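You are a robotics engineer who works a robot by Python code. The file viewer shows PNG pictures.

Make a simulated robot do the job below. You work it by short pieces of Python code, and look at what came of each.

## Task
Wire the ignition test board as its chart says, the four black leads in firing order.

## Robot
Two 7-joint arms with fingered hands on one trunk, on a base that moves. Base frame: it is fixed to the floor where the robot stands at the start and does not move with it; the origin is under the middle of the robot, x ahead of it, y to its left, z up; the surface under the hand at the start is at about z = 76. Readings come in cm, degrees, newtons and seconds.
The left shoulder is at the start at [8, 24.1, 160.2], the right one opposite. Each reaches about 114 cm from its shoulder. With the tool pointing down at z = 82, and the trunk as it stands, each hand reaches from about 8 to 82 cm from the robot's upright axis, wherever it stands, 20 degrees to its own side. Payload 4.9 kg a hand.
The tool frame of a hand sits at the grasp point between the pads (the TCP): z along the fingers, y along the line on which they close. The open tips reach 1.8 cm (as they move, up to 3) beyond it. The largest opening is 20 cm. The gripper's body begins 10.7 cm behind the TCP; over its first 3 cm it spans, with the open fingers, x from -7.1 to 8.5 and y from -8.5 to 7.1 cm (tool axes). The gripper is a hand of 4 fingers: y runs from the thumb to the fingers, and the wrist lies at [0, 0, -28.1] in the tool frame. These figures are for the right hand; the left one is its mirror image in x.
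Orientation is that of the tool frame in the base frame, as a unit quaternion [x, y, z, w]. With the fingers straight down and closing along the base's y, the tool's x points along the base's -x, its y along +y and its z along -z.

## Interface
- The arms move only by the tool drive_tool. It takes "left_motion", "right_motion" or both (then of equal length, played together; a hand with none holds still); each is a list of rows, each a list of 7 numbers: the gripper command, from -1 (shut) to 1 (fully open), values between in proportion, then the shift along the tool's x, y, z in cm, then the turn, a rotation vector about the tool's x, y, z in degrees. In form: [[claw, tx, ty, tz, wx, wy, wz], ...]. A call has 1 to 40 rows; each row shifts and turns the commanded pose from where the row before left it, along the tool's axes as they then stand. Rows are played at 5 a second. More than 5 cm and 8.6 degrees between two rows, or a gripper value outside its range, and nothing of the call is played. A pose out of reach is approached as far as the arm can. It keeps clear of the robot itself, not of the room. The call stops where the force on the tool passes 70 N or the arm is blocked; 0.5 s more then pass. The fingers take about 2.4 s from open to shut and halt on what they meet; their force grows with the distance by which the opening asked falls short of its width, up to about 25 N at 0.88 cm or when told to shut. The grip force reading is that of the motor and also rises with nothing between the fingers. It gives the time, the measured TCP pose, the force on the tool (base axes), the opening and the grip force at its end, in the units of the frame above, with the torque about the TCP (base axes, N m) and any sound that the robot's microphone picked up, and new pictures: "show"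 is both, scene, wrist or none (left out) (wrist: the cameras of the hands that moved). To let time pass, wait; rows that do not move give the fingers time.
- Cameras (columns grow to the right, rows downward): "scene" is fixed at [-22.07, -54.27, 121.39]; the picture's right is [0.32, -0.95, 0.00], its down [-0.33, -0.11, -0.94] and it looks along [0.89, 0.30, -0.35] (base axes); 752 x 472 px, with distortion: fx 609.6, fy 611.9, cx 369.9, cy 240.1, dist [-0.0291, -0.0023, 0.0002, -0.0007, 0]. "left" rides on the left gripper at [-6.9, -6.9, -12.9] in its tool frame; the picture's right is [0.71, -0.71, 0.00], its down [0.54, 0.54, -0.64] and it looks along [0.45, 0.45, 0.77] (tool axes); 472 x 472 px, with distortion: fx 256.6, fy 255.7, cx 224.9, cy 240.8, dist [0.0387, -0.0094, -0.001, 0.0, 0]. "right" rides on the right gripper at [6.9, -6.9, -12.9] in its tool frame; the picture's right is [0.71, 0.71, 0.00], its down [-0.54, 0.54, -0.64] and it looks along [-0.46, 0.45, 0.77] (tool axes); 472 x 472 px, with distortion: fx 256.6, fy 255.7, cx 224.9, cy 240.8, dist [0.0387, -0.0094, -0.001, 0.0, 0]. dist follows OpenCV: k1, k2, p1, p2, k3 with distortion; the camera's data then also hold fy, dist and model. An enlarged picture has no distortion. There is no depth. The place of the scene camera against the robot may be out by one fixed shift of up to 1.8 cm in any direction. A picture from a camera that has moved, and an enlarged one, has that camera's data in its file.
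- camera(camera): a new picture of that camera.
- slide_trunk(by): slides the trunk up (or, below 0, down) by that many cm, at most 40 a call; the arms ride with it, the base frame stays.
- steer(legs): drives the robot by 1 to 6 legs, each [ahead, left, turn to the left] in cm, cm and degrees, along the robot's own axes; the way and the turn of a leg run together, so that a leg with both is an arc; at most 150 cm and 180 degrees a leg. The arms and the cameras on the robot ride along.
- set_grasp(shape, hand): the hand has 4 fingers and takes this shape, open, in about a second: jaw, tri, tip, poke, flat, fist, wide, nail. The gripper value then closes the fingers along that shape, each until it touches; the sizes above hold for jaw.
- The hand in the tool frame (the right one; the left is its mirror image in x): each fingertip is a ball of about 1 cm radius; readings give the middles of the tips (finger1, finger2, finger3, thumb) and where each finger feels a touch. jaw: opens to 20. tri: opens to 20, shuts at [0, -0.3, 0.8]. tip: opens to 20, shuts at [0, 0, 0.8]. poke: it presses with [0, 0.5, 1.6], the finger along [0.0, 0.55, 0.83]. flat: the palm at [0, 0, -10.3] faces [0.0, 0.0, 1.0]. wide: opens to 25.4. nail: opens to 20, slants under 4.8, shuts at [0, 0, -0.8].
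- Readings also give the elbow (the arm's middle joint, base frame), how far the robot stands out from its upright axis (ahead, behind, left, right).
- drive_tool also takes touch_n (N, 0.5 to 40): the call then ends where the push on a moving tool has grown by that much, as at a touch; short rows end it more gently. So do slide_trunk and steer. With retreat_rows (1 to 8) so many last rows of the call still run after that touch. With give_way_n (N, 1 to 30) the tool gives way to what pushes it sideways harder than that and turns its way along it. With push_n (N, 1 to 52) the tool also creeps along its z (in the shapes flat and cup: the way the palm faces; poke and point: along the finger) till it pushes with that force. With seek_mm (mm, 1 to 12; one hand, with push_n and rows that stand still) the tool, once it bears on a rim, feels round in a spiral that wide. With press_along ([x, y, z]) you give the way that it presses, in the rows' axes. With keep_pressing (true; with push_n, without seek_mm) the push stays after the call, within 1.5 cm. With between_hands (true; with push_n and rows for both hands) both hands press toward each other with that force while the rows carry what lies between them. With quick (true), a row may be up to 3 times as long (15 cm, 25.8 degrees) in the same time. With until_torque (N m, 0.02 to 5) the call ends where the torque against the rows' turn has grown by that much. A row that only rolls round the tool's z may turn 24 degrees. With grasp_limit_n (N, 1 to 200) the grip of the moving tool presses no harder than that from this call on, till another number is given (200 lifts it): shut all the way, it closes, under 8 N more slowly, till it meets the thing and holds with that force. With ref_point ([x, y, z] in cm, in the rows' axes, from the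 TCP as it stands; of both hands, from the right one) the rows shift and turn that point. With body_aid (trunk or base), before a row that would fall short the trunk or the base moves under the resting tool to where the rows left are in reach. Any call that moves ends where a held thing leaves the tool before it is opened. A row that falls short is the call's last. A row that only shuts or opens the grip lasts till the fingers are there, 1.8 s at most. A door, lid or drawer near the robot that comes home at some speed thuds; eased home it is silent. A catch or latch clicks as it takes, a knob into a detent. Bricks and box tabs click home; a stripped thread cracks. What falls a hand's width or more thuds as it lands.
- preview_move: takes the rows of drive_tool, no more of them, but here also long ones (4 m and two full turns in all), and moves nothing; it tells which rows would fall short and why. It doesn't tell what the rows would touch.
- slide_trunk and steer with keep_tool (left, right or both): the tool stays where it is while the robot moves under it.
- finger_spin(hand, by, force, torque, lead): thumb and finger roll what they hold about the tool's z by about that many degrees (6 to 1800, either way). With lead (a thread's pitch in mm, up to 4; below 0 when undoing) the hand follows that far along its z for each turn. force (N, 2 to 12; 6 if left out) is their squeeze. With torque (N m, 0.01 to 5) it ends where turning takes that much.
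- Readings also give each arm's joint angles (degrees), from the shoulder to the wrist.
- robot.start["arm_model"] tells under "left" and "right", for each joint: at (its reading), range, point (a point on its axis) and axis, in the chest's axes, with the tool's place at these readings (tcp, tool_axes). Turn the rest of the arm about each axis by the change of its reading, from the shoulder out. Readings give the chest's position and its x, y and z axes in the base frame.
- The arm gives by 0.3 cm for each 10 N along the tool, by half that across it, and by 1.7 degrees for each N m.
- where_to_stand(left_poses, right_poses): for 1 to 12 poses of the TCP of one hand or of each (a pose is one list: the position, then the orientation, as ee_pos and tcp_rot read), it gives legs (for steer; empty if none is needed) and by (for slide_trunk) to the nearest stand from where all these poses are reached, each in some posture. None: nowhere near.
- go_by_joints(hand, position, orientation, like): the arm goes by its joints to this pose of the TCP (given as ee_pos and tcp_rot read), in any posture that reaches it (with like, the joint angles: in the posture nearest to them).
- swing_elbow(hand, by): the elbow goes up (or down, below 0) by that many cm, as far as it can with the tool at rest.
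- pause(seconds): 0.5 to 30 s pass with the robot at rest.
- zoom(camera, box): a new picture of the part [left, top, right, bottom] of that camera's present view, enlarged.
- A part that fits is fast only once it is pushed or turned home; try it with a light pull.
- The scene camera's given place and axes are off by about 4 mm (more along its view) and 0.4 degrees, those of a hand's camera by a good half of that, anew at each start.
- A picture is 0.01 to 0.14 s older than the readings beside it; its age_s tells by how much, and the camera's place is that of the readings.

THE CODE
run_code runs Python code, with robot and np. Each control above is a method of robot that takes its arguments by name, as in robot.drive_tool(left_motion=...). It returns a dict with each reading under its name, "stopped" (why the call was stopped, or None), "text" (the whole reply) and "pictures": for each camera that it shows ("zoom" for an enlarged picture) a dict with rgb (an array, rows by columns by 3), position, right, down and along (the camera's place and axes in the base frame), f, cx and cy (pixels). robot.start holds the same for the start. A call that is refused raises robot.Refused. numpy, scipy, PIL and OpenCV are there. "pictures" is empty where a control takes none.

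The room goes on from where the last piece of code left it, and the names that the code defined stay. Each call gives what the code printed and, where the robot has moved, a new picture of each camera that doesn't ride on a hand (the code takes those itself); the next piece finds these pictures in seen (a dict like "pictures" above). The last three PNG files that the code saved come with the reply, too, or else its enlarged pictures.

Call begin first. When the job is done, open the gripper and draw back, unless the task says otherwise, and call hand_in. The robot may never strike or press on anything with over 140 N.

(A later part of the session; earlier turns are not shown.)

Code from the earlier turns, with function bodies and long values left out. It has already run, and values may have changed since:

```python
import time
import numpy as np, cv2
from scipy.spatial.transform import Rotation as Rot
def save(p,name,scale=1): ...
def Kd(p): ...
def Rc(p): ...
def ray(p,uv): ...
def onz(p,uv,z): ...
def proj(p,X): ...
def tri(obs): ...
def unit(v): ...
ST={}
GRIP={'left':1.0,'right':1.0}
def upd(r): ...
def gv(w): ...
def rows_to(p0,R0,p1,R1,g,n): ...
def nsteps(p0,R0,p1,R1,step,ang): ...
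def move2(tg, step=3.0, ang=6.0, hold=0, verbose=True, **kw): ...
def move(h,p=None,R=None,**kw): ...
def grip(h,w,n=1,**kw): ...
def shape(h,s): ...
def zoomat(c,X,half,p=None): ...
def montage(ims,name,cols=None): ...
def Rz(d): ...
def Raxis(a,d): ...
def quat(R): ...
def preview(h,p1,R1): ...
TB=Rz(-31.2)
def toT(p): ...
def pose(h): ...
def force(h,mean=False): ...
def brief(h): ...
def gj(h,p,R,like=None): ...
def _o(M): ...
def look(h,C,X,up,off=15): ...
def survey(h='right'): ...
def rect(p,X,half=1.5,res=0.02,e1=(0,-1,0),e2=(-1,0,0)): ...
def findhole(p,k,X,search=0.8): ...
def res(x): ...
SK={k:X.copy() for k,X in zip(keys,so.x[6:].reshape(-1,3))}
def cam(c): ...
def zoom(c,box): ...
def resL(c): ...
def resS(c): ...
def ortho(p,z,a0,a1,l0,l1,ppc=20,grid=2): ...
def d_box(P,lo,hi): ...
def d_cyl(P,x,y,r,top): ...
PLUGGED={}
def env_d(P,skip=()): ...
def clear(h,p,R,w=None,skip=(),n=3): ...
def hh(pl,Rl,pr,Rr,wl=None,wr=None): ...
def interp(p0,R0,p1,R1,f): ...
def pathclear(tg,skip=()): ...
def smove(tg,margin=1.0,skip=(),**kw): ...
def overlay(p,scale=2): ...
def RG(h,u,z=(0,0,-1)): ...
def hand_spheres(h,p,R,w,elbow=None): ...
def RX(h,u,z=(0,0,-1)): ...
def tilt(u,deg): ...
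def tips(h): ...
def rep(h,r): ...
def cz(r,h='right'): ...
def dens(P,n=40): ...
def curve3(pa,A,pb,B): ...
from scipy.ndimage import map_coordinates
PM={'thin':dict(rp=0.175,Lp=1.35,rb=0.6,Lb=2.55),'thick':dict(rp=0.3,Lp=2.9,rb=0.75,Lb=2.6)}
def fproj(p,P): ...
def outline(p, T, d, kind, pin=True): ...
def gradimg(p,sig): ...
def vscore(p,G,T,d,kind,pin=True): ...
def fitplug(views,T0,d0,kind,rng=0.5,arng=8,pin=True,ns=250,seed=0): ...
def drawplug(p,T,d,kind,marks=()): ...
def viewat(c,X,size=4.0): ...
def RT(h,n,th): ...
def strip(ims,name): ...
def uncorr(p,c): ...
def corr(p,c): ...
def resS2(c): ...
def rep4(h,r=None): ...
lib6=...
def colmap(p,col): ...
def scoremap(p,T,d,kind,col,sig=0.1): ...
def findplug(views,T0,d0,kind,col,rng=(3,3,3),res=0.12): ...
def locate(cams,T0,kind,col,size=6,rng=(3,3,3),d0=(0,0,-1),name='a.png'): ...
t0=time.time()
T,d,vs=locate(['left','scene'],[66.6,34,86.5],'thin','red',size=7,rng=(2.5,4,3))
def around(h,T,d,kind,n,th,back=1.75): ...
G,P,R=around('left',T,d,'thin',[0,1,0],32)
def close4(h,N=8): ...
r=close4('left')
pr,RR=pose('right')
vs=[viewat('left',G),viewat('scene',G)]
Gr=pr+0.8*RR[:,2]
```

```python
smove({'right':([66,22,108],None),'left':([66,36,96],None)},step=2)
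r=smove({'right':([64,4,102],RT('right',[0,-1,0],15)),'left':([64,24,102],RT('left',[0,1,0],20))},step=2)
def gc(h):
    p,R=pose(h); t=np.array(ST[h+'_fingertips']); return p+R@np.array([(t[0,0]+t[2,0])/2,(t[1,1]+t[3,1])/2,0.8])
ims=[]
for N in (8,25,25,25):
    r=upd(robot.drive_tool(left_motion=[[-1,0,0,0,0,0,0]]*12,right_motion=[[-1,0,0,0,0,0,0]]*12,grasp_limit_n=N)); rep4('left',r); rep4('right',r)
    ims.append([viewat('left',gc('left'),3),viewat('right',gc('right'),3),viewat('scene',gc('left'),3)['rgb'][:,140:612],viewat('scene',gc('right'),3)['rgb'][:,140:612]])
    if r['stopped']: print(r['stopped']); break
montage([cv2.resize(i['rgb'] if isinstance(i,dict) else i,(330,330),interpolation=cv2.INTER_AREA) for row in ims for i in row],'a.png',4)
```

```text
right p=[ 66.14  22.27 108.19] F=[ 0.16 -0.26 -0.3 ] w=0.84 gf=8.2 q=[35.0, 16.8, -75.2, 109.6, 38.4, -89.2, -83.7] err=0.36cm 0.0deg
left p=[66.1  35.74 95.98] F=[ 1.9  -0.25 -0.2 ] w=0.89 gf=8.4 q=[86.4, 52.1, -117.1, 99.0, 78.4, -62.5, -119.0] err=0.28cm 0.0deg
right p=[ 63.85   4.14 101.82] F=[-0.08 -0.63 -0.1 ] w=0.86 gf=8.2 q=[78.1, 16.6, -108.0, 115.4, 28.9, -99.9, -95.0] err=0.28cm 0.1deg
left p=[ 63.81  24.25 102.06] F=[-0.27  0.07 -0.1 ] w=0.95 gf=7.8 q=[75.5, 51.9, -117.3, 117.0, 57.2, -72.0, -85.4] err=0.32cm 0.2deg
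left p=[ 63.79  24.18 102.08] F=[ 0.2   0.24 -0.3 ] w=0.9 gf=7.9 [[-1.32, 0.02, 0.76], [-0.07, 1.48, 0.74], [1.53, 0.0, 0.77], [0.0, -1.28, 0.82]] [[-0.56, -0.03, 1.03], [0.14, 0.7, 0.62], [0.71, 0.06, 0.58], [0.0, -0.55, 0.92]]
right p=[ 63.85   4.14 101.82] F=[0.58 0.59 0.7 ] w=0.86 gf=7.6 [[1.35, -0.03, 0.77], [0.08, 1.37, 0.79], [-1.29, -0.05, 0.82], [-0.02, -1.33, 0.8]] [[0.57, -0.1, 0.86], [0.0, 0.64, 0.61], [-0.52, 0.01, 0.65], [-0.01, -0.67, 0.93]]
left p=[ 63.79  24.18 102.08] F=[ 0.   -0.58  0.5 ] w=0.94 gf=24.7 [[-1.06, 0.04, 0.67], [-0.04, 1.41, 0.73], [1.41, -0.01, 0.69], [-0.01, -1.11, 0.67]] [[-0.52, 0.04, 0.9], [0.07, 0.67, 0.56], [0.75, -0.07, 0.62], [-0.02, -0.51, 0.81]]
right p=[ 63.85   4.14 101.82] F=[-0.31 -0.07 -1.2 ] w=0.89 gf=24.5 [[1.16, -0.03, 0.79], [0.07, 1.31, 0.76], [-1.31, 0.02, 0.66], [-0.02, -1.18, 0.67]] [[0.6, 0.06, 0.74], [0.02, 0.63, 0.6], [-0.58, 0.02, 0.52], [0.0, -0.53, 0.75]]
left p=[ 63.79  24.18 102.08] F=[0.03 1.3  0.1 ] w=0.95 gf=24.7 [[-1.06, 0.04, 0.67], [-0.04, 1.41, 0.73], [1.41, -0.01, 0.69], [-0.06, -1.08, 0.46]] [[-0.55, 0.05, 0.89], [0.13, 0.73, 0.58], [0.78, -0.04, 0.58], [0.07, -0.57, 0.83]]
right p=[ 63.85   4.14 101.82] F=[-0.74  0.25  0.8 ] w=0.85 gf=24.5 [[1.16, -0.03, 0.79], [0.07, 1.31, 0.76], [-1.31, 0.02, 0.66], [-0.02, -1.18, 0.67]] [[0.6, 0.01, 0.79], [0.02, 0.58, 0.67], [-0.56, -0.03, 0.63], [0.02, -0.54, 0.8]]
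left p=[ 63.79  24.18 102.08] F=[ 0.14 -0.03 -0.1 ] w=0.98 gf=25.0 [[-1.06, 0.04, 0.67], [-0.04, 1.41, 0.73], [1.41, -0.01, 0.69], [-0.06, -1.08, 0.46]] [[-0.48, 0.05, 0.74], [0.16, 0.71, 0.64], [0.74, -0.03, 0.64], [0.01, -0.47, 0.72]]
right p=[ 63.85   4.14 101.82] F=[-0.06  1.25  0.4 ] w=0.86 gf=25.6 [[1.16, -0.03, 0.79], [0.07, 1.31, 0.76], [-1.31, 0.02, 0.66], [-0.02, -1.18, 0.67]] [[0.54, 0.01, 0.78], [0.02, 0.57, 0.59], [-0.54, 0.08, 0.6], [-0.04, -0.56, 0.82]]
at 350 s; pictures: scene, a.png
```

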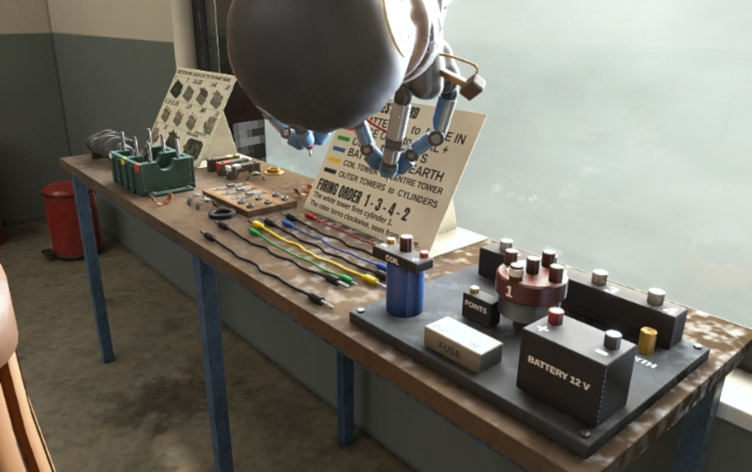

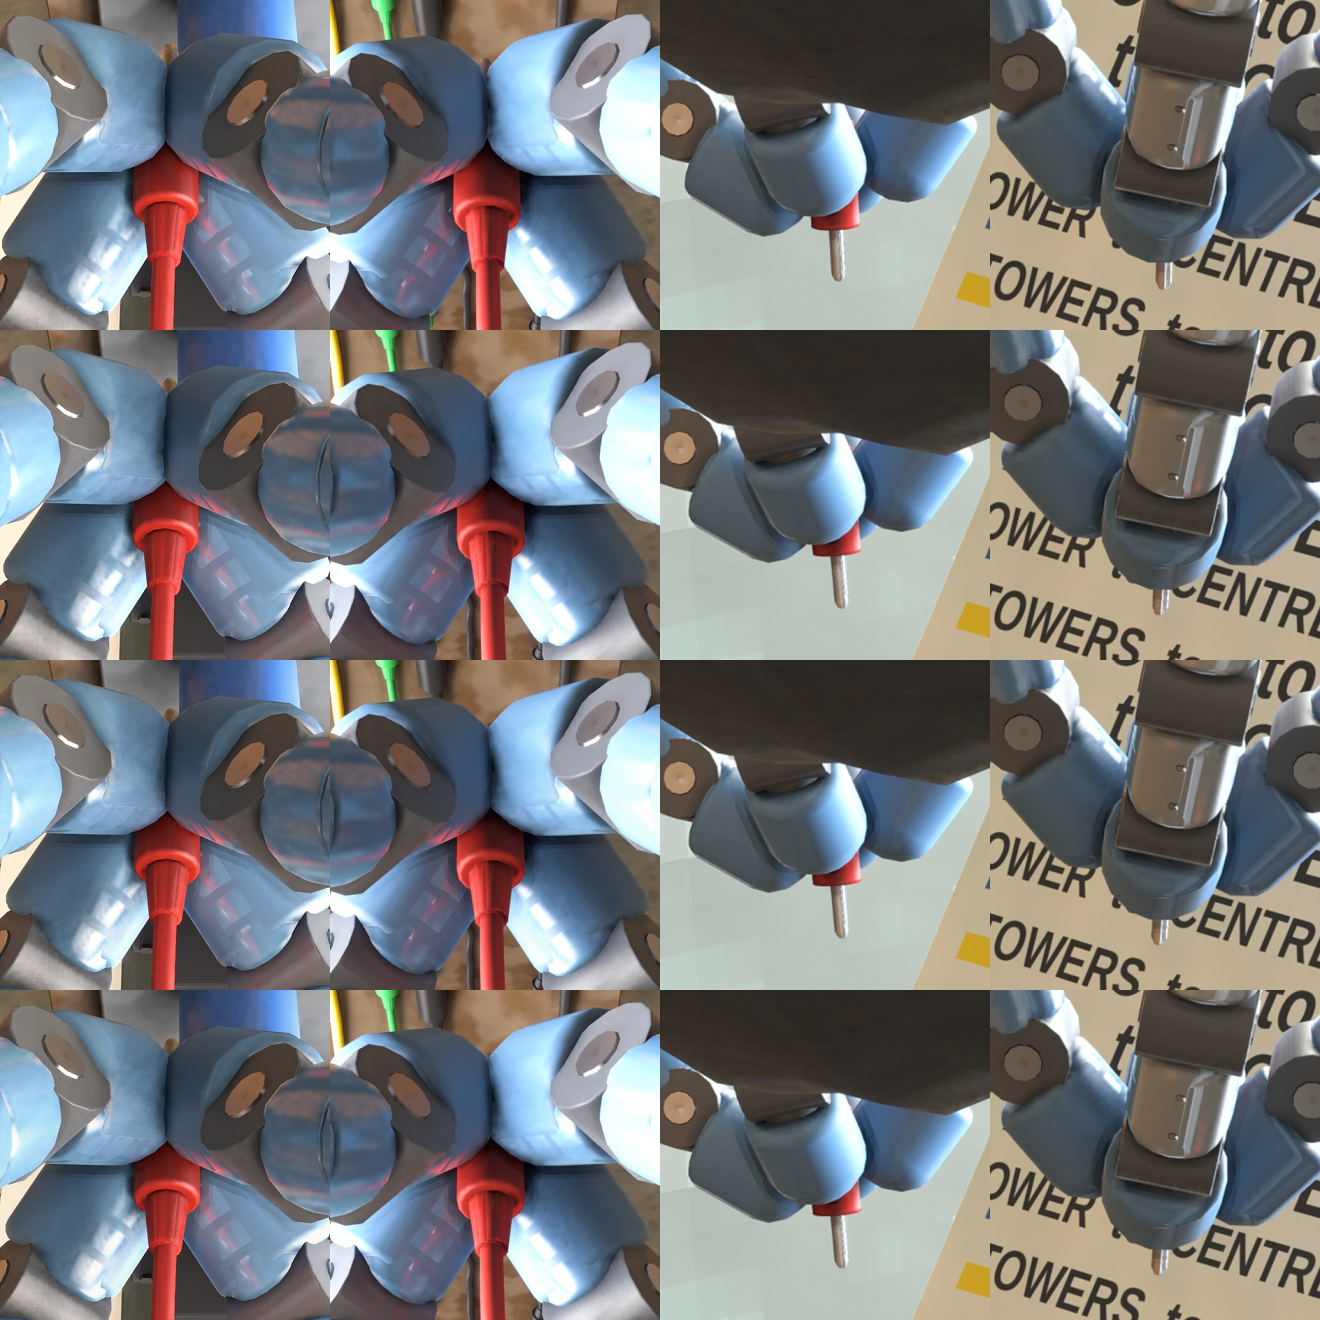

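```python
RR=RT('right',[0,-1,0],14); Gr=SK['bat+']+[0,0,5.5]; RL=RT('left',[-0.2,1,0],52)
smove({'right':([66,-21,101],RR),'left':([62.5,-3,101],RT('left',[-0.1,1,0],35))},step=2.5)
r=smove({'right':(Gr-0.8*RR[:,2],RR),'left':([62.5,-5,98],RL)},step=1.5,hold=2)
print(TB.T@ST['right_elbow'],TB.T@ST['left_elbow'])
r=upd(robot.swing_elbow(hand='right',by=15)); print(TB.T@ST['right_elbow'],brief('right'))
X=SK['bat+']+[0,0,2.5]
vs=[viewat('left',X),viewat('scene',X),viewat('right',X)]
strip(vs,'a.png'); save(cam('left'),'b.png')
```

```text
right p=[ 66.05 -21.4  100.9 ] F=[ 0.44  0.62 -0.2 ] w=0.85 gf=24.5 q=[94.1, 36.4, -106.6, 112.1, 48.3, -92.6, -111.2] err=0.42cm 0.3deg
left p=[ 62.58  -3.17 100.79] F=[ 0.19 -0.7  -0.2 ] w=0.98 gf=25.0 q=[57.5, 29.8, -111.6, 109.7, 42.2, -65.3, -71.3] err=0.28cm 0.5deg
right p=[ 68.06 -21.82  94.16] F=[ 0.05 -0.09 -0.8 ] w=0.86 gf=25.4 q=[91.1, 34.5, -107.0, 101.6, 45.7, -85.1, -116.2] err=0.33cm 0.6deg
left p=[62.44 -5.02 98.04] F=[ 0.79  0.24 -0.1 ] w=1.0 gf=25.5 q=[70.2, 29.5, -125.0, 103.4, 51.9, -39.4, -81.8] err=0.07cm 0.2deg
[ 27.66 -40.29 125.  ] [ 33.65  49.99 122.07]
[ 37.89 -51.65 138.84] right p=[ 68.07 -21.82  94.17] F=[-0.77  0.12  0.1 ] w=0.86 gf=24.9 q=[74.7, 61.2, -122.5, 101.6, 63.9, -59.2, -97.2]
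at 359 s; pictures: scene, a.png, b.png
```

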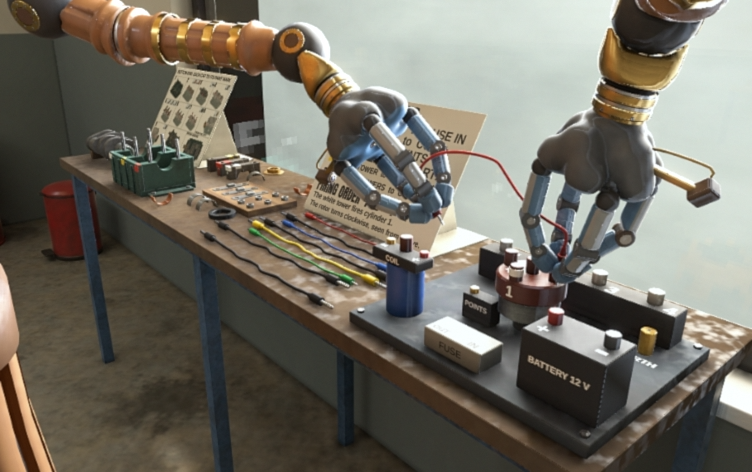

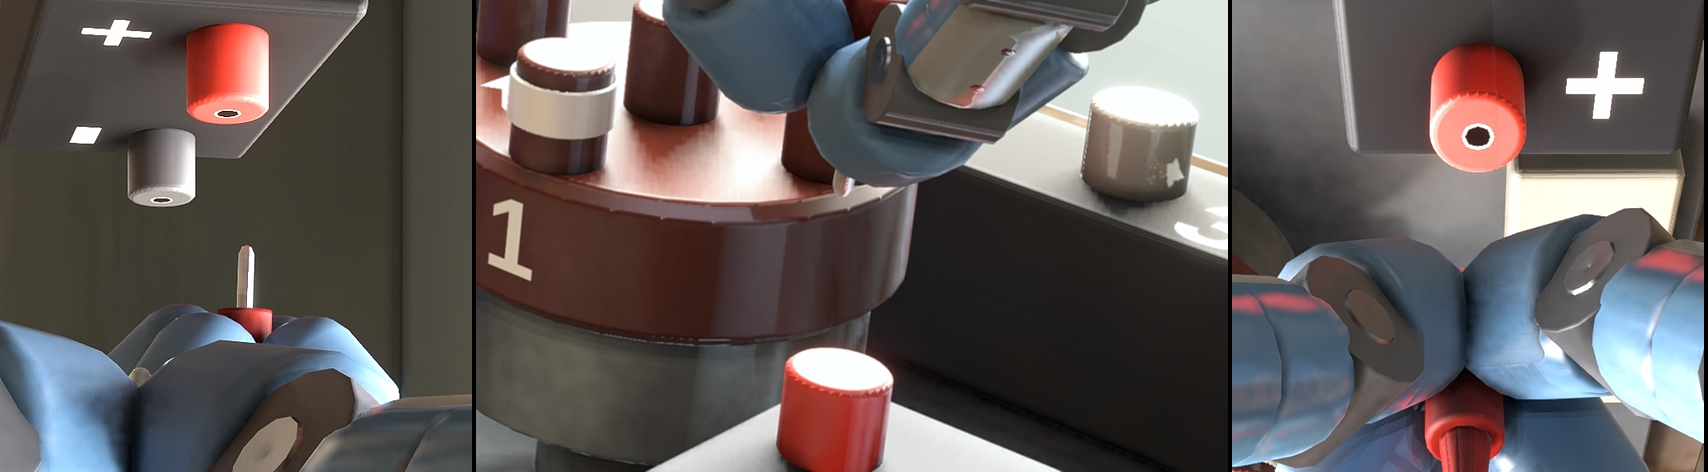

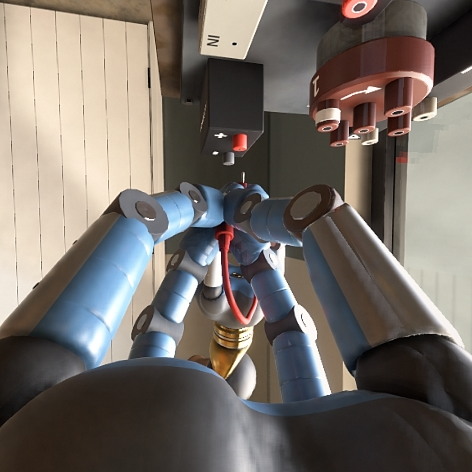

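```python
def anchor(p,X,uv):
    o,v=ray(p,uv); d=np.array(X)-o; e=d-v*(d@v); q={k:w for k,w in p.items() if not k.startswith('_')}; q['position']=o+e; return q,e
S=SK['bat+']
A=[anchor(p,S,uv) for p,uv in zip(vs,[(228,113.5),(363,367),(245,136)])]; print([e for q,e in A])
T,e=tri([(A[0][0],(246,246)),(A[1][0],(366,195))]); print(T-S,e)
g=gc('right')+A[2][1]; print(g-S,unit(T-g),np.linalg.norm(T-g))
print(proj(A[0][0],[T,T+[0,0,1.35]]),proj(A[2][0],[T,g,g+[0,0,0.9]]))
```

```text
[array([0.18, 0.01, 0.12]), array([-0.04,  0.05, -0.01]), array([0.16, 0.07, 0.05])]
[0.27 0.52 2.97] [0.02 0.02]
[0.38 0.35 5.78] [-0.04  0.06 -1.  ] 2.8136899823161547
[[246.48 246.95]
 [246.55 310.4 ]] [[229.29 271.44]
 [221.06 392.6 ]
 [220.5  439.61]]
at 359 s; pictures: none, as the robot has not moved
```

```python
def movetip(h,T,target,d=None,**kw):
    p,R=pose(h); Q=np.eye(3)
    if d is not None:
        d=unit(d); ax=np.cross(d,[0,0,-1]); 
        if np.linalg.norm(ax)>1e-4: Q=Rot.from_rotvec(unit(ax)*np.arccos(-d[2])).as_matrix()
    p1=np.array(target)-Q@(np.array(T)-p); R1=Q@R
    r=move(h,p1,R1,**{**dict(step=0.6,hold=3,verbose=False),**kw})
    if not r['stopped'] and np.linalg.norm(pose(h)[0]-p1)>0.07: r=move(h,p1,R1,hold=3,verbose=False)
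    print(brief(h).split(' q=')[0],'err',pose(h)[0]-p1); return r
movetip('right',T,S+[0,0,0.45],[-0.01,0.05,-1])
X=S+[0,0,0.8]
vs=[viewat('left',X,2.5),viewat('scene',X,2.5),viewat('right',X,2.5)]
strip(vs,'a.png'); print([proj(p,S) for p in vs])
```

```text
right p=[ 67.73 -22.13  91.7 ] F=[ 0.52 -0.27 -0.2 ] w=0.86 gf=24.7 err [-0.03  0.03  0.03]
[array([235.82, 196.07]), array([367.35, 293.3 ]), array([234.17, 187.81])]
at 362 s; pictures: scene, a.png
```

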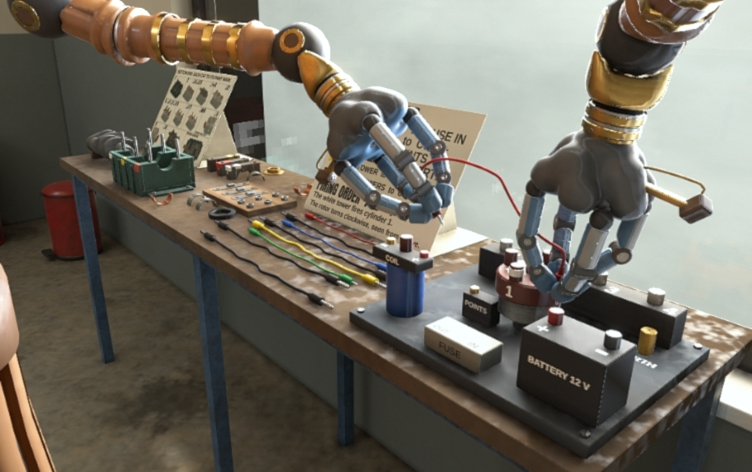

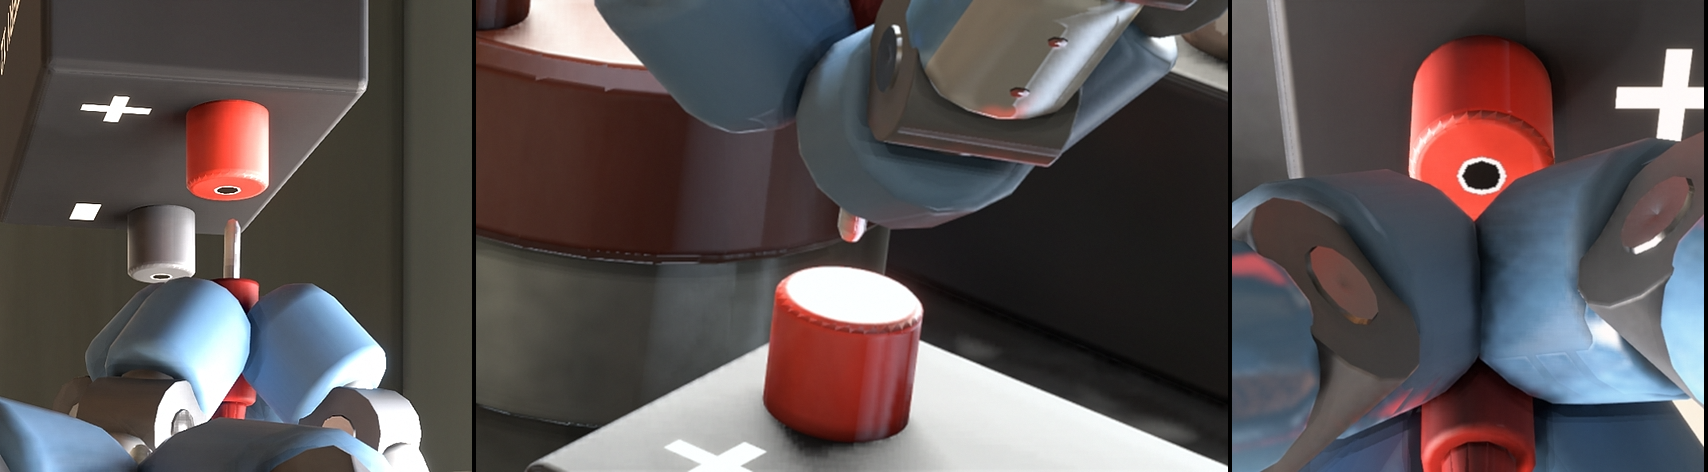

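```python
A=[anchor(p,S,uv) for p,uv in zip(vs,[(228,190),(375,295),(250,175)])]
T,e=tri([(A[0][0],(232.5,220)),(A[1][0],(376,241))]); print(T-S,e)
movetip('right',T,S+[0,0,0.25])
p0,R=pose('right')
def pushlog(h,p0,R,depths,lim=14):
    for dz in depths:
        r=move(h,p0-[0,0,dz],R,step=0.15,hold=3,verbose=False)
        F=force(h,True); print(round(dz,2),pose(h)[0]-p0,F,[l for l in r['text'].split('\n') if 'sound' in l or 'heard' in l or 'click' in l])
        if F[2]>lim or r['stopped']: break
    return r
r=pushlog('right',p0,R,[0.3,0.5,0.7,0.9],lim=8)
strip([viewat('left',X,2.5),viewat('scene',X,2.5)],'a.png')
```

```text
[0.07 0.13 0.68] [0.01 0.01]
right p=[ 67.48 -22.43  91.31] F=[1.03 0.62 0.1 ] w=0.85 gf=25.3 err [-0.18 -0.18  0.04]
0.3 [ 0.08  0.08 -0.31] [ 0.19 -0.13 -0.16] []
0.5 [-0.15 -0.03 -0.32] [1.13 0.28 4.47] []
0.7 [-0.02  0.21 -0.34] [-1.02 -1.4  12.96] []
at 369 s; pictures: scene, a.png
```

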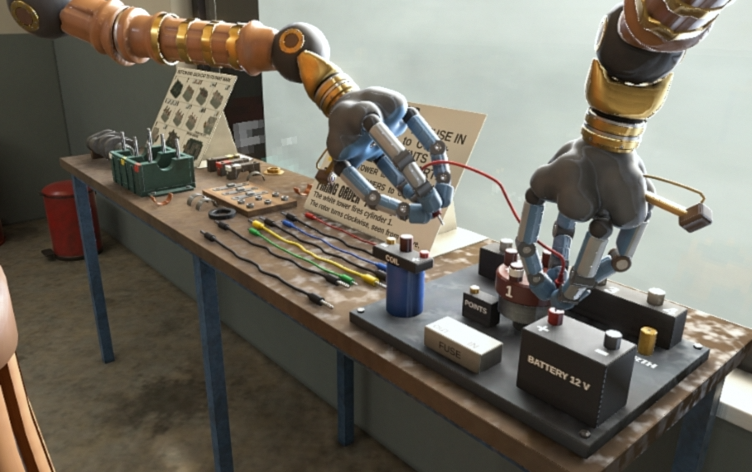

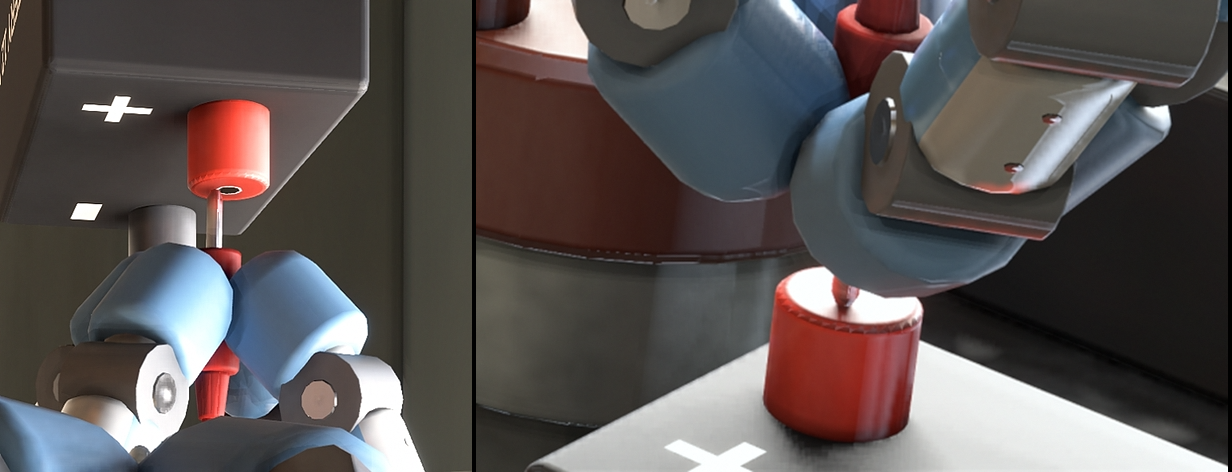

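```python
def rel(h,dp,step=0.3,hold=3,**kw):
    p,R=pose(h); dp=np.array(dp,float); n=int(max(1,np.ceil(np.linalg.norm(dp)/step)))
    rows=[[GRIP[h]]+[float(x) for x in R.T@dp/n]+[0,0,0]]*n+[[GRIP[h],0,0,0,0,0,0]]*hold
    r=upd(robot.drive_tool(**{h+'_motion':rows},**kw)); print('rel',dp,'got',pose(h)[0]-p,'F',force(h,hold>=2 and not r['stopped']),r['stopped'] or ''); return r
rel('right',[0,0,0.65]); rel('right',[0.25,0.1,0])
vs=[viewat('left',X,2.5),viewat('scene',X,2.5)]; strip(vs,'a.png')
```

```text
rel [0.   0.   0.65] got [ 0.1  -0.09  0.19] F [-0.04  0.53  0.29] 
rel [0.25 0.1  0.  ] got [0.13 0.01 0.06] F [-0.    0.04 -0.12]
at 372 s; pictures: scene, a.png
```

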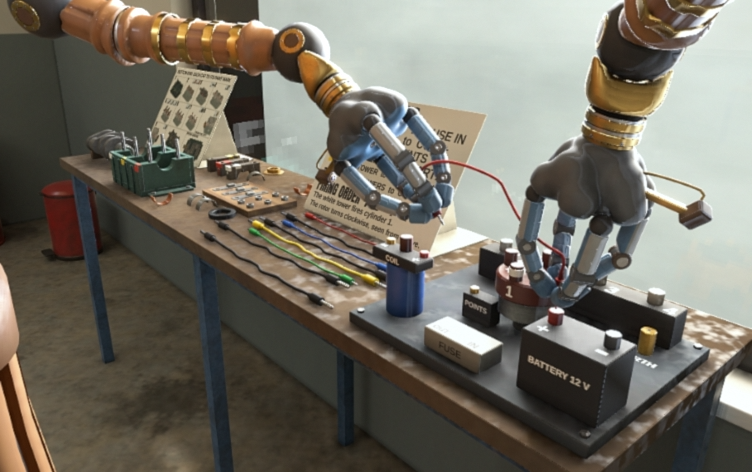

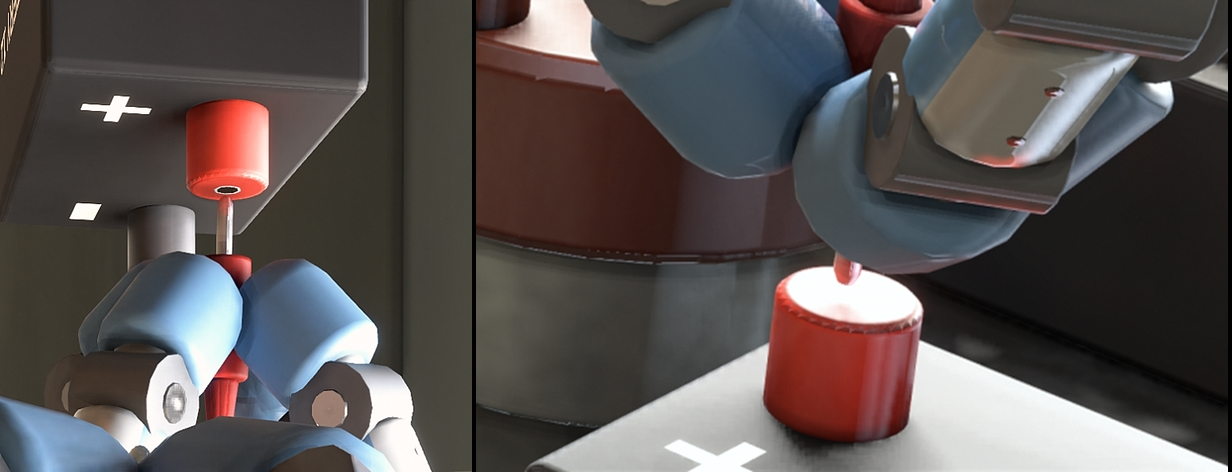

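```python
def extra(r):
    return [l for l in r['text'].split('\n') if not l.startswith(('left_','right_','time','trunk','robot x','stands','chest','right joints','left joints'))]
def seek(h,N=12,mm=4,n=10):
    p,R=pose(h); kw={'seek_mm':mm} if mm else {}
    r=upd(robot.drive_tool(**{h+'_motion':[[GRIP[h],0,0,0,0,0,0]]*n},push_n=N,press_along=[float(x) for x in R.T@[0,0,-1]],**kw))
    print('seek',pose(h)[0]-p,force(h),r['time'],extra(r)); return r
r=seek('right'); rep4('right',r)
vs=[viewat('left',X,2.5),viewat('scene',X,2.5)]; strip(vs,'a.png')
```

```text
seek [ 0.15  0.1  -1.59] [0.44 1.79 2.9 ] 377.9 ['the right tool went since the first touch: [0.09, -0.02, -0.65]', 'heard: snap', 'stopped in row 10 (right hand): it sank and bears again, or is held from two sides; the commanded pose is now the measured one']
right p=[ 67.83 -22.2   89.63] F=[0.44 1.79 2.9 ] w=0.85 gf=24.6 [[1.18, 0.05, 0.76], [0.07, 1.31, 0.76], [-1.31, 0.02, 0.66], [0.05, -1.06, 0.66]] [[0.56, -0.05, 0.78], [0.02, 0.75, 0.58], [-0.64, 0.03, 0.52], [0.06, -0.44, 0.74]]
at 378 s; pictures: scene, a.png
```

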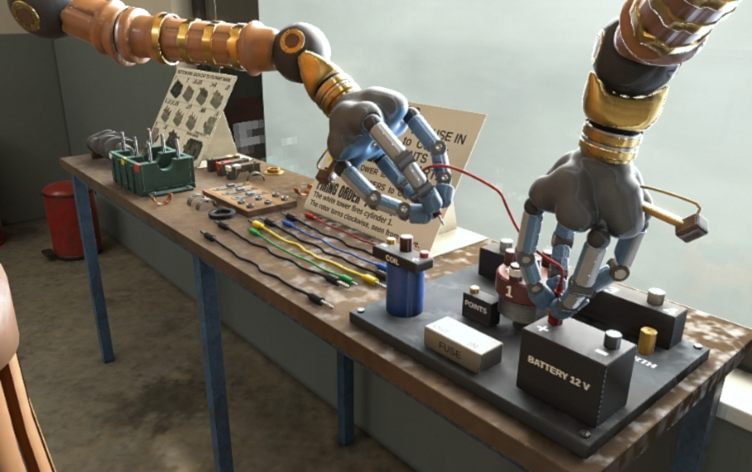

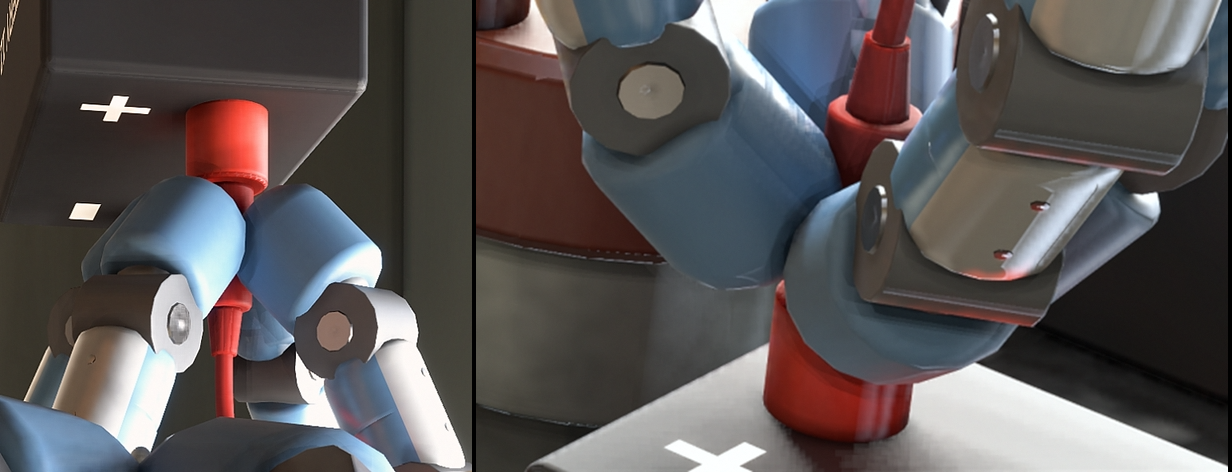

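```python
def release(h,k,n,w=4.2,up=7):
    grip(h,w,n=5); PLUGGED[k]=True
    p,R=pose(h); move(h,p+[0,0,3.5]+0.7*unit(n),None,step=1,verbose=False); move(h,p+[0,0,up]+3*unit(n),None,step=1.5,hold=1)
release('right','bat+',[0,-1,0])
vs=[viewat('left',X,3),viewat('scene',X,3),viewat('right',X,4)]; strip(vs,'a.png')
```

```text
right p=[ 67.93 -25.16  96.6 ] F=[-0.38 -0.34  0.8 ] w=4.34 gf=0.0 q=[75.8, 64.7, -121.9, 104.6, 63.3, -62.1, -95.6] err=0.11cm 0.1deg
at 383 s; pictures: scene, a.png
```

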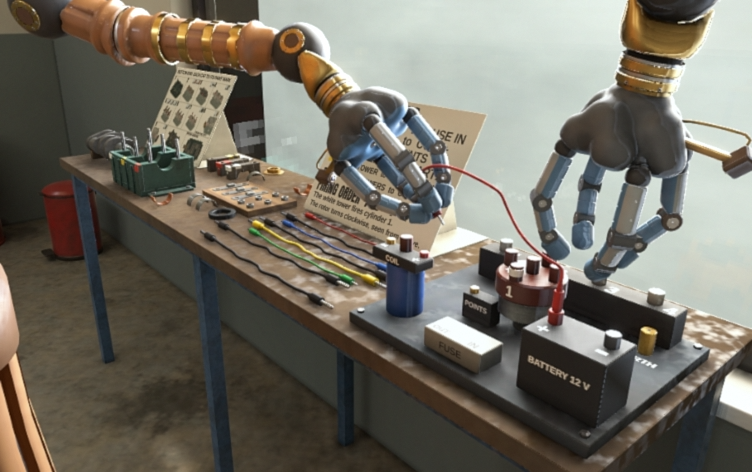

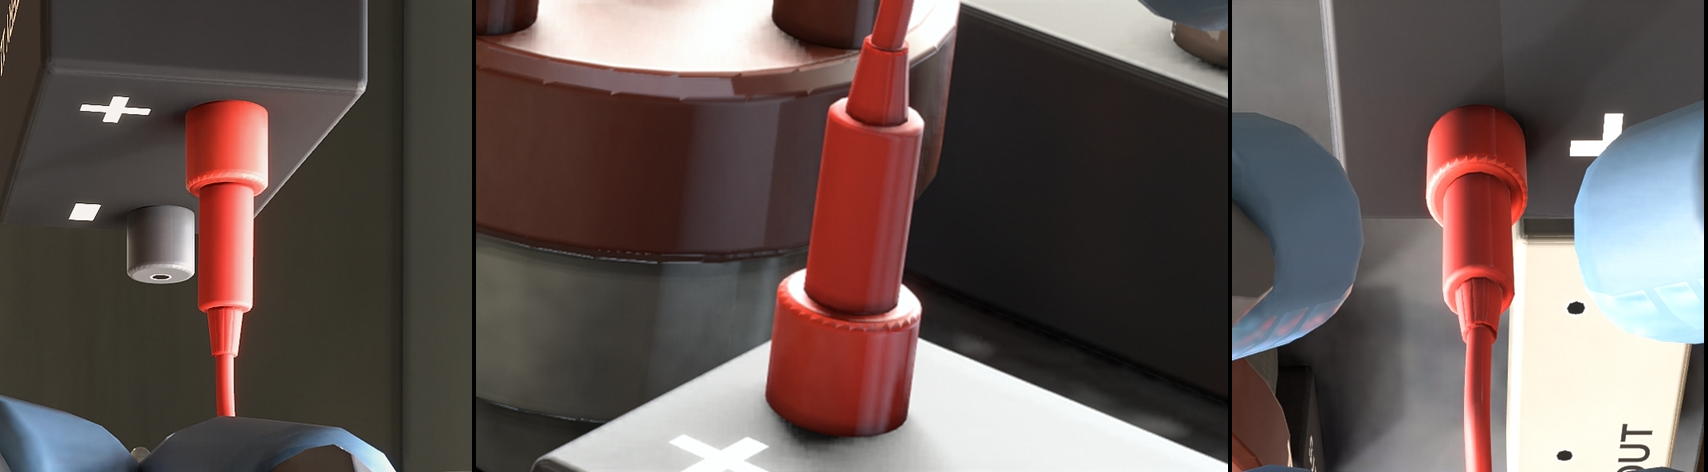

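```python
smove({'right':([62,-42,104],RT('right',[0,-1,0],14))})
S=SK['fin']; RL=RT('left',[-0.1,1,0],14)
smove({'left':([63.5,-10,96],RL)},step=2)
r=smove({'left':(S+[0,0,4.8]-0.8*RL[:,2],RL)},step=1.2,hold=3); rep4('left',r)
X=S+[0,0,2.5]
vs=[viewat('left',X,4),viewat('scene',X,4)]; strip(vs,'a.png'); print([proj(p,S) for p in vs])
```

```text
right p=[ 61.97 -41.99 103.78] F=[ 0.2   0.24 -0.8 ] w=4.37 gf=0.0 q=[93.4, 75.5, -120.0, 105.8, 80.9, -61.8, -119.7] err=0.22cm 0.3deg
left p=[ 63.65 -10.02  96.03] F=[ 0.08  1.22 -0.5 ] w=0.97 gf=25.2 q=[18.2, 27.7, -84.4, 93.4, 31.7, -81.6, -61.0] err=0.15cm 0.4deg
left p=[ 65.04 -13.14  86.58] F=[-0.01 -0.94 -0.5 ] w=0.97 gf=25.6 q=[5.2, 29.3, -79.4, 74.1, 33.3, -67.8, -63.2] err=0.19cm 0.3deg
left p=[ 65.04 -13.14  86.58] F=[-0.01 -0.94 -0.5 ] w=0.97 gf=25.6 [[-1.04, -0.12, 0.69], [0.02, 1.32, 0.77], [1.46, -0.13, 0.72], [0.03, -1.15, 0.66]] [[-0.53, -0.04, 0.77], [0.12, 0.63, 0.62], [0.66, 0.03, 0.62], [0.13, -0.49, 0.72]]
[array([234.86, 138.29]), array([364.03, 363.91])]
at 390 s; pictures: scene, a.png
```

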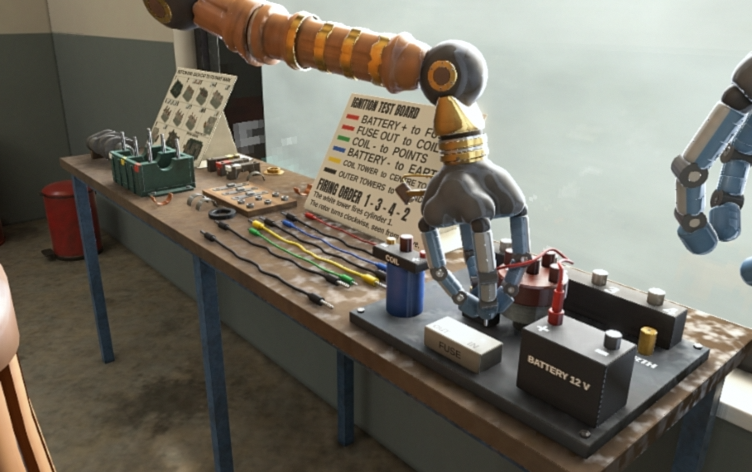

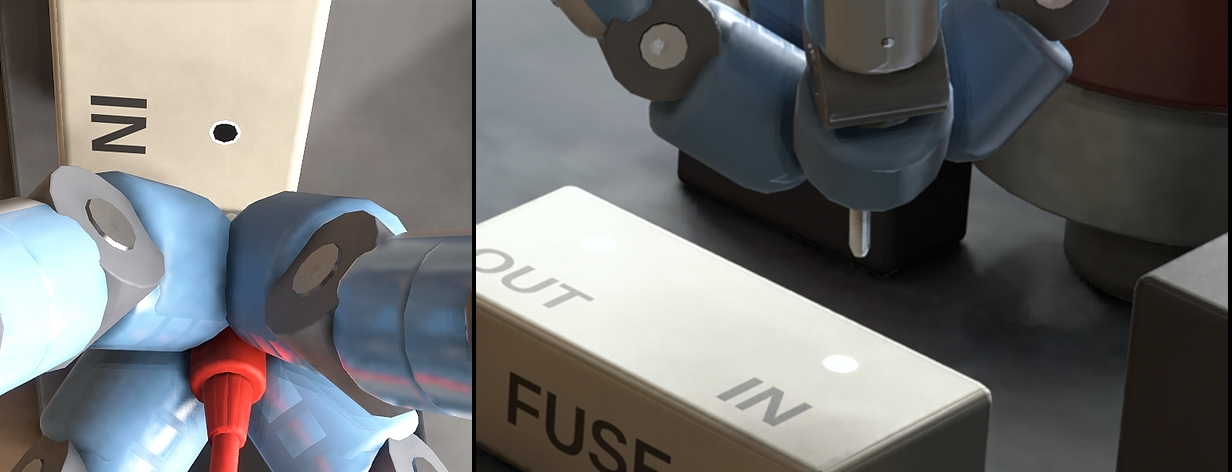

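```python
A=[anchor(p,S,uv) for p,uv in zip(vs,[(225,132),(363,363.5)])]; print([e for q,e in A])
T,e=tri([(A[0][0],(230.5,212)),(A[1][0],(384,257))]); g=gc('left')+A[0][1]; d=unit(T-g); print(T-S,e,g-S,d,np.linalg.norm(T-g))
print(proj(A[1][0],[T,T+[0,0,0.9],T-0.9*d]),proj(A[0][0],[g,g-0.8*d,g-1.8*d]))
def reltip(h,T,target,d=None,step=0.5):
    p,R=pose(h); Q=np.eye(3)
    if d is not None:
        d=unit(d); ax=np.cross(d,[0,0,-1])
        if np.linalg.norm(ax)>1e-4: Q=Rot.from_rotvec(unit(ax)*np.arccos(-d[2])).as_matrix()
    p1=np.array(target)-Q@(np.array(T)-p); R1=Q@R
    r=move(h,p1,R1,step=step,ang=3,hold=4,verbose=False); print('reltip err',pose(h)[0]-p1,force(h)); return r
```

```text
[array([ 0.19, -0.07,  0.07]), array([ 0.01, -0.02, -0.  ])]
[ 0.14 -0.1   2.03] [0.05 0.05] [ 0.16 -0.17  5.01] [-0.    0.02 -1.  ] 2.9833926418700623
[[381.25 258.57]
 [384.94 211.56]
 [385.97 211.9 ]] [[233.84 350.95]
 [234.22 392.52]
 [234.72 447.92]]
at 390 s; pictures: none, as the robot has not moved
```

```python
rel('left',[-0.16,0.13,-1.65],step=0.4)
a=viewat('scene',S+[0,0,1],2.5)
r=seek('left'); rep4('left',r)
strip([a,viewat('scene',S+[0,0,1],2.5)],'a.png')
```

```text
rel [-0.16  0.13 -1.65] got [-0.05  0.32 -1.83] F [-0.13  0.37 -0.29] 
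seek [ 0.09 -0.09 -1.31] [ 0.44 -3.24  6.1 ] 409.5 ['the left tool went since the first touch: [0.03, -0.03, -0.5]']
left p=[ 65.08 -12.9   83.44] F=[ 0.44 -3.24  6.1 ] w=0.98 gf=24.9 [[-1.11, -0.07, 0.6], [-0.03, 1.4, 0.72], [1.46, -0.13, 0.72], [0.03, -1.15, 0.66]] [[-0.41, 0.0, 0.69], [0.06, 0.73, 0.61], [0.8, -0.03, 0.68], [0.0, -0.5, 0.7]]
at 410 s; pictures: scene, a.png
```

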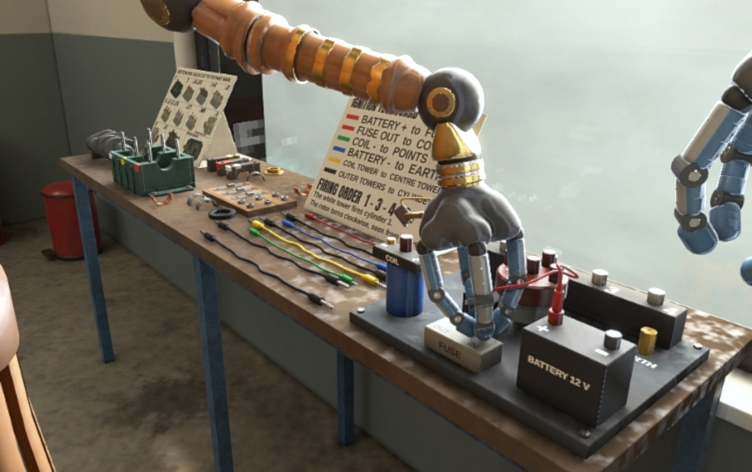

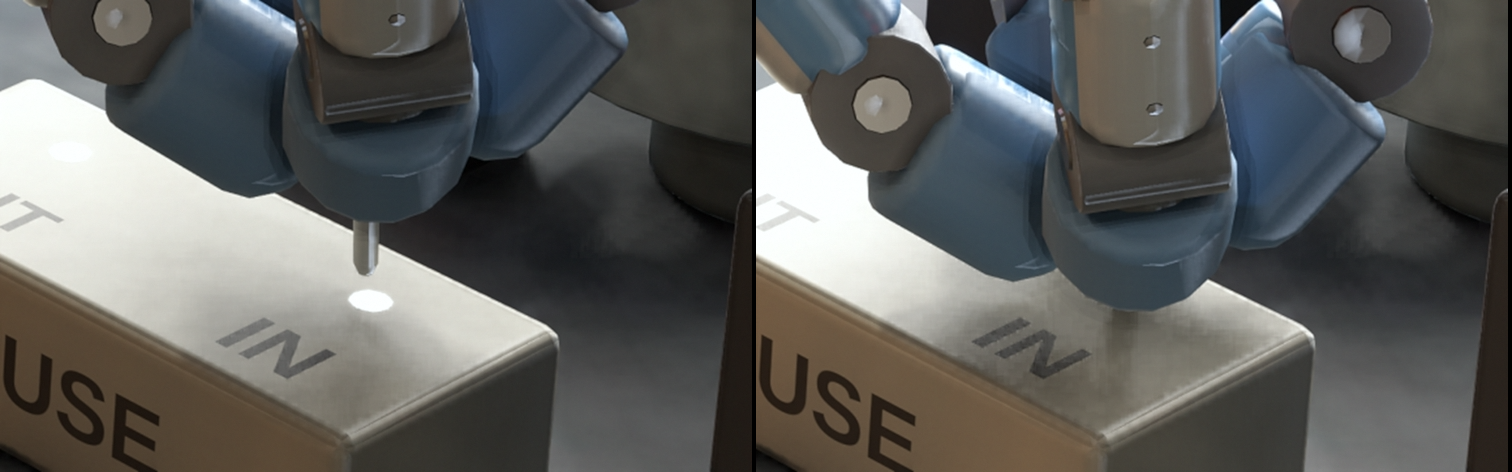

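```python
rel('left',[0,-0.08,0])
r=seek('left',N=15,mm=0,n=10); rep4('left',r)
strip([viewat('left',S+[0,0,1],2.5),viewat('scene',S+[0,0,1],2.5)],'a.png')
```

```text
rel [ 0.   -0.08  0.  ] got [ 0.02 -0.01  0.01] F [ 0.16 -0.34  5.48] 
seek [-0.05 -0.01 -0.13] [-1.48  1.67 14.5 ] 412.6 []
left p=[ 65.04 -12.93  83.32] F=[-1.48  1.67 14.5 ] w=1.02 gf=25.0 [[-1.11, -0.07, 0.6], [-0.01, 1.44, 0.67], [1.46, -0.13, 0.72], [0.03, -1.15, 0.66]] [[-0.47, -0.06, 0.68], [0.15, 0.66, 0.59], [0.78, -0.02, 0.54], [0.14, -0.48, 0.74]]
at 413 s; pictures: scene, a.png
```

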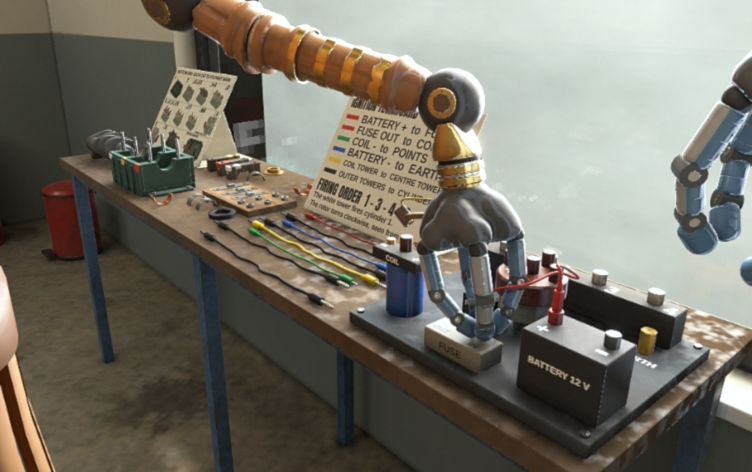

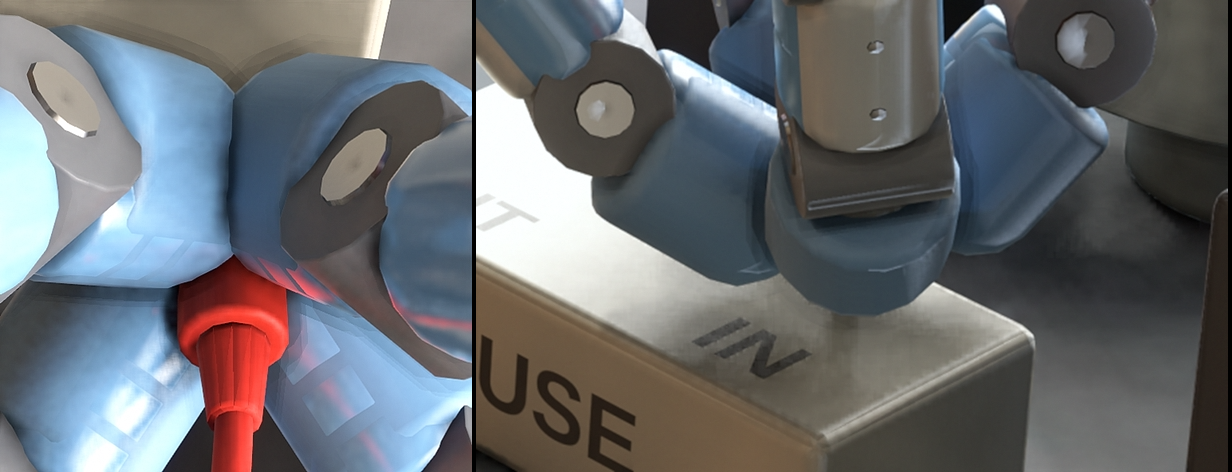

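```python
rel('left',[0,0,0.3])
grip('right',0.5,n=2,grasp_limit_n=200)
C=S+[-21,-16,3.0]
for off in (25,):
    p,R=look('right',C,S+[0,0,0.3],[0,0,-1],off=off); print(p,R[:,2],clear('right',p,R),hh(*pose('left'),p,R)); print(preview('right',p,R)['text'][:400]); print(pathclear({'right':(p,R)}))
```

```text
rel [0.  0.  0.3] got [-0.01 -0.01  0.02] F [-0.84  0.18  8.28] 
[ 56.55 -20.01  88.44] [ 0.74  0.57 -0.36] [(4.9, 'battery'), (8.17, 'bat+'), (8.22, 'fuse')] 3.2559262554646953
every row is in reach
right fingertips at the last pose, as now bent (base frame): [[38.3, -45.5, 87.2], [39.0, -45.4, 88.9], [39.1, -47.2, 88.9], [38.5, -47.3, 87.2]]
(3.26, 'hands f=1.00')
at 415 s; pictures: scene
```

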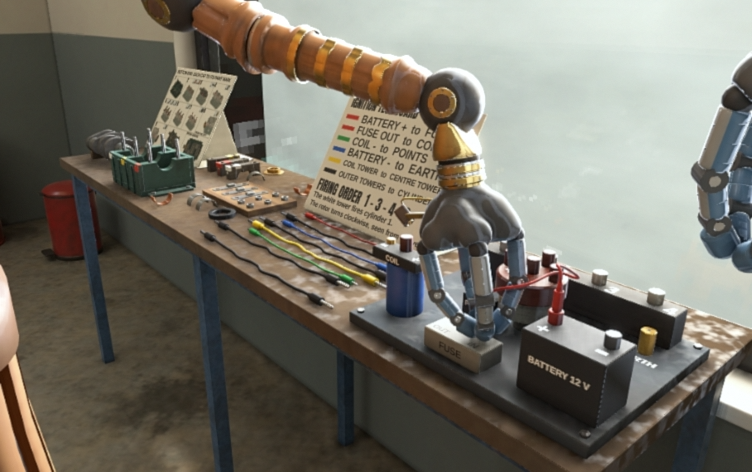

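```python
smove({'right':(p,R)},hold=2)
v=viewat('right',S+[0,0,0.5],3); save(v['rgb'][::-1,::-1],'a.png',1.6); print(brief('left'))
```

```text
right p=[ 56.32 -19.95  88.43] F=[-0.72  0.61  0.7 ] w=0.47 gf=0.1 q=[81.2, -23.0, -9.8, 87.7, 59.7, -95.9, -164.9] err=0.23cm 0.4deg
left p=[ 65.03 -12.92  83.33] F=[-0.74 -0.33  6.7 ] w=1.02 gf=24.8 q=[2.2, 28.7, -77.0, 67.9, 34.7, -63.3, -66.1]
at 422 s; pictures: scene, a.png
```

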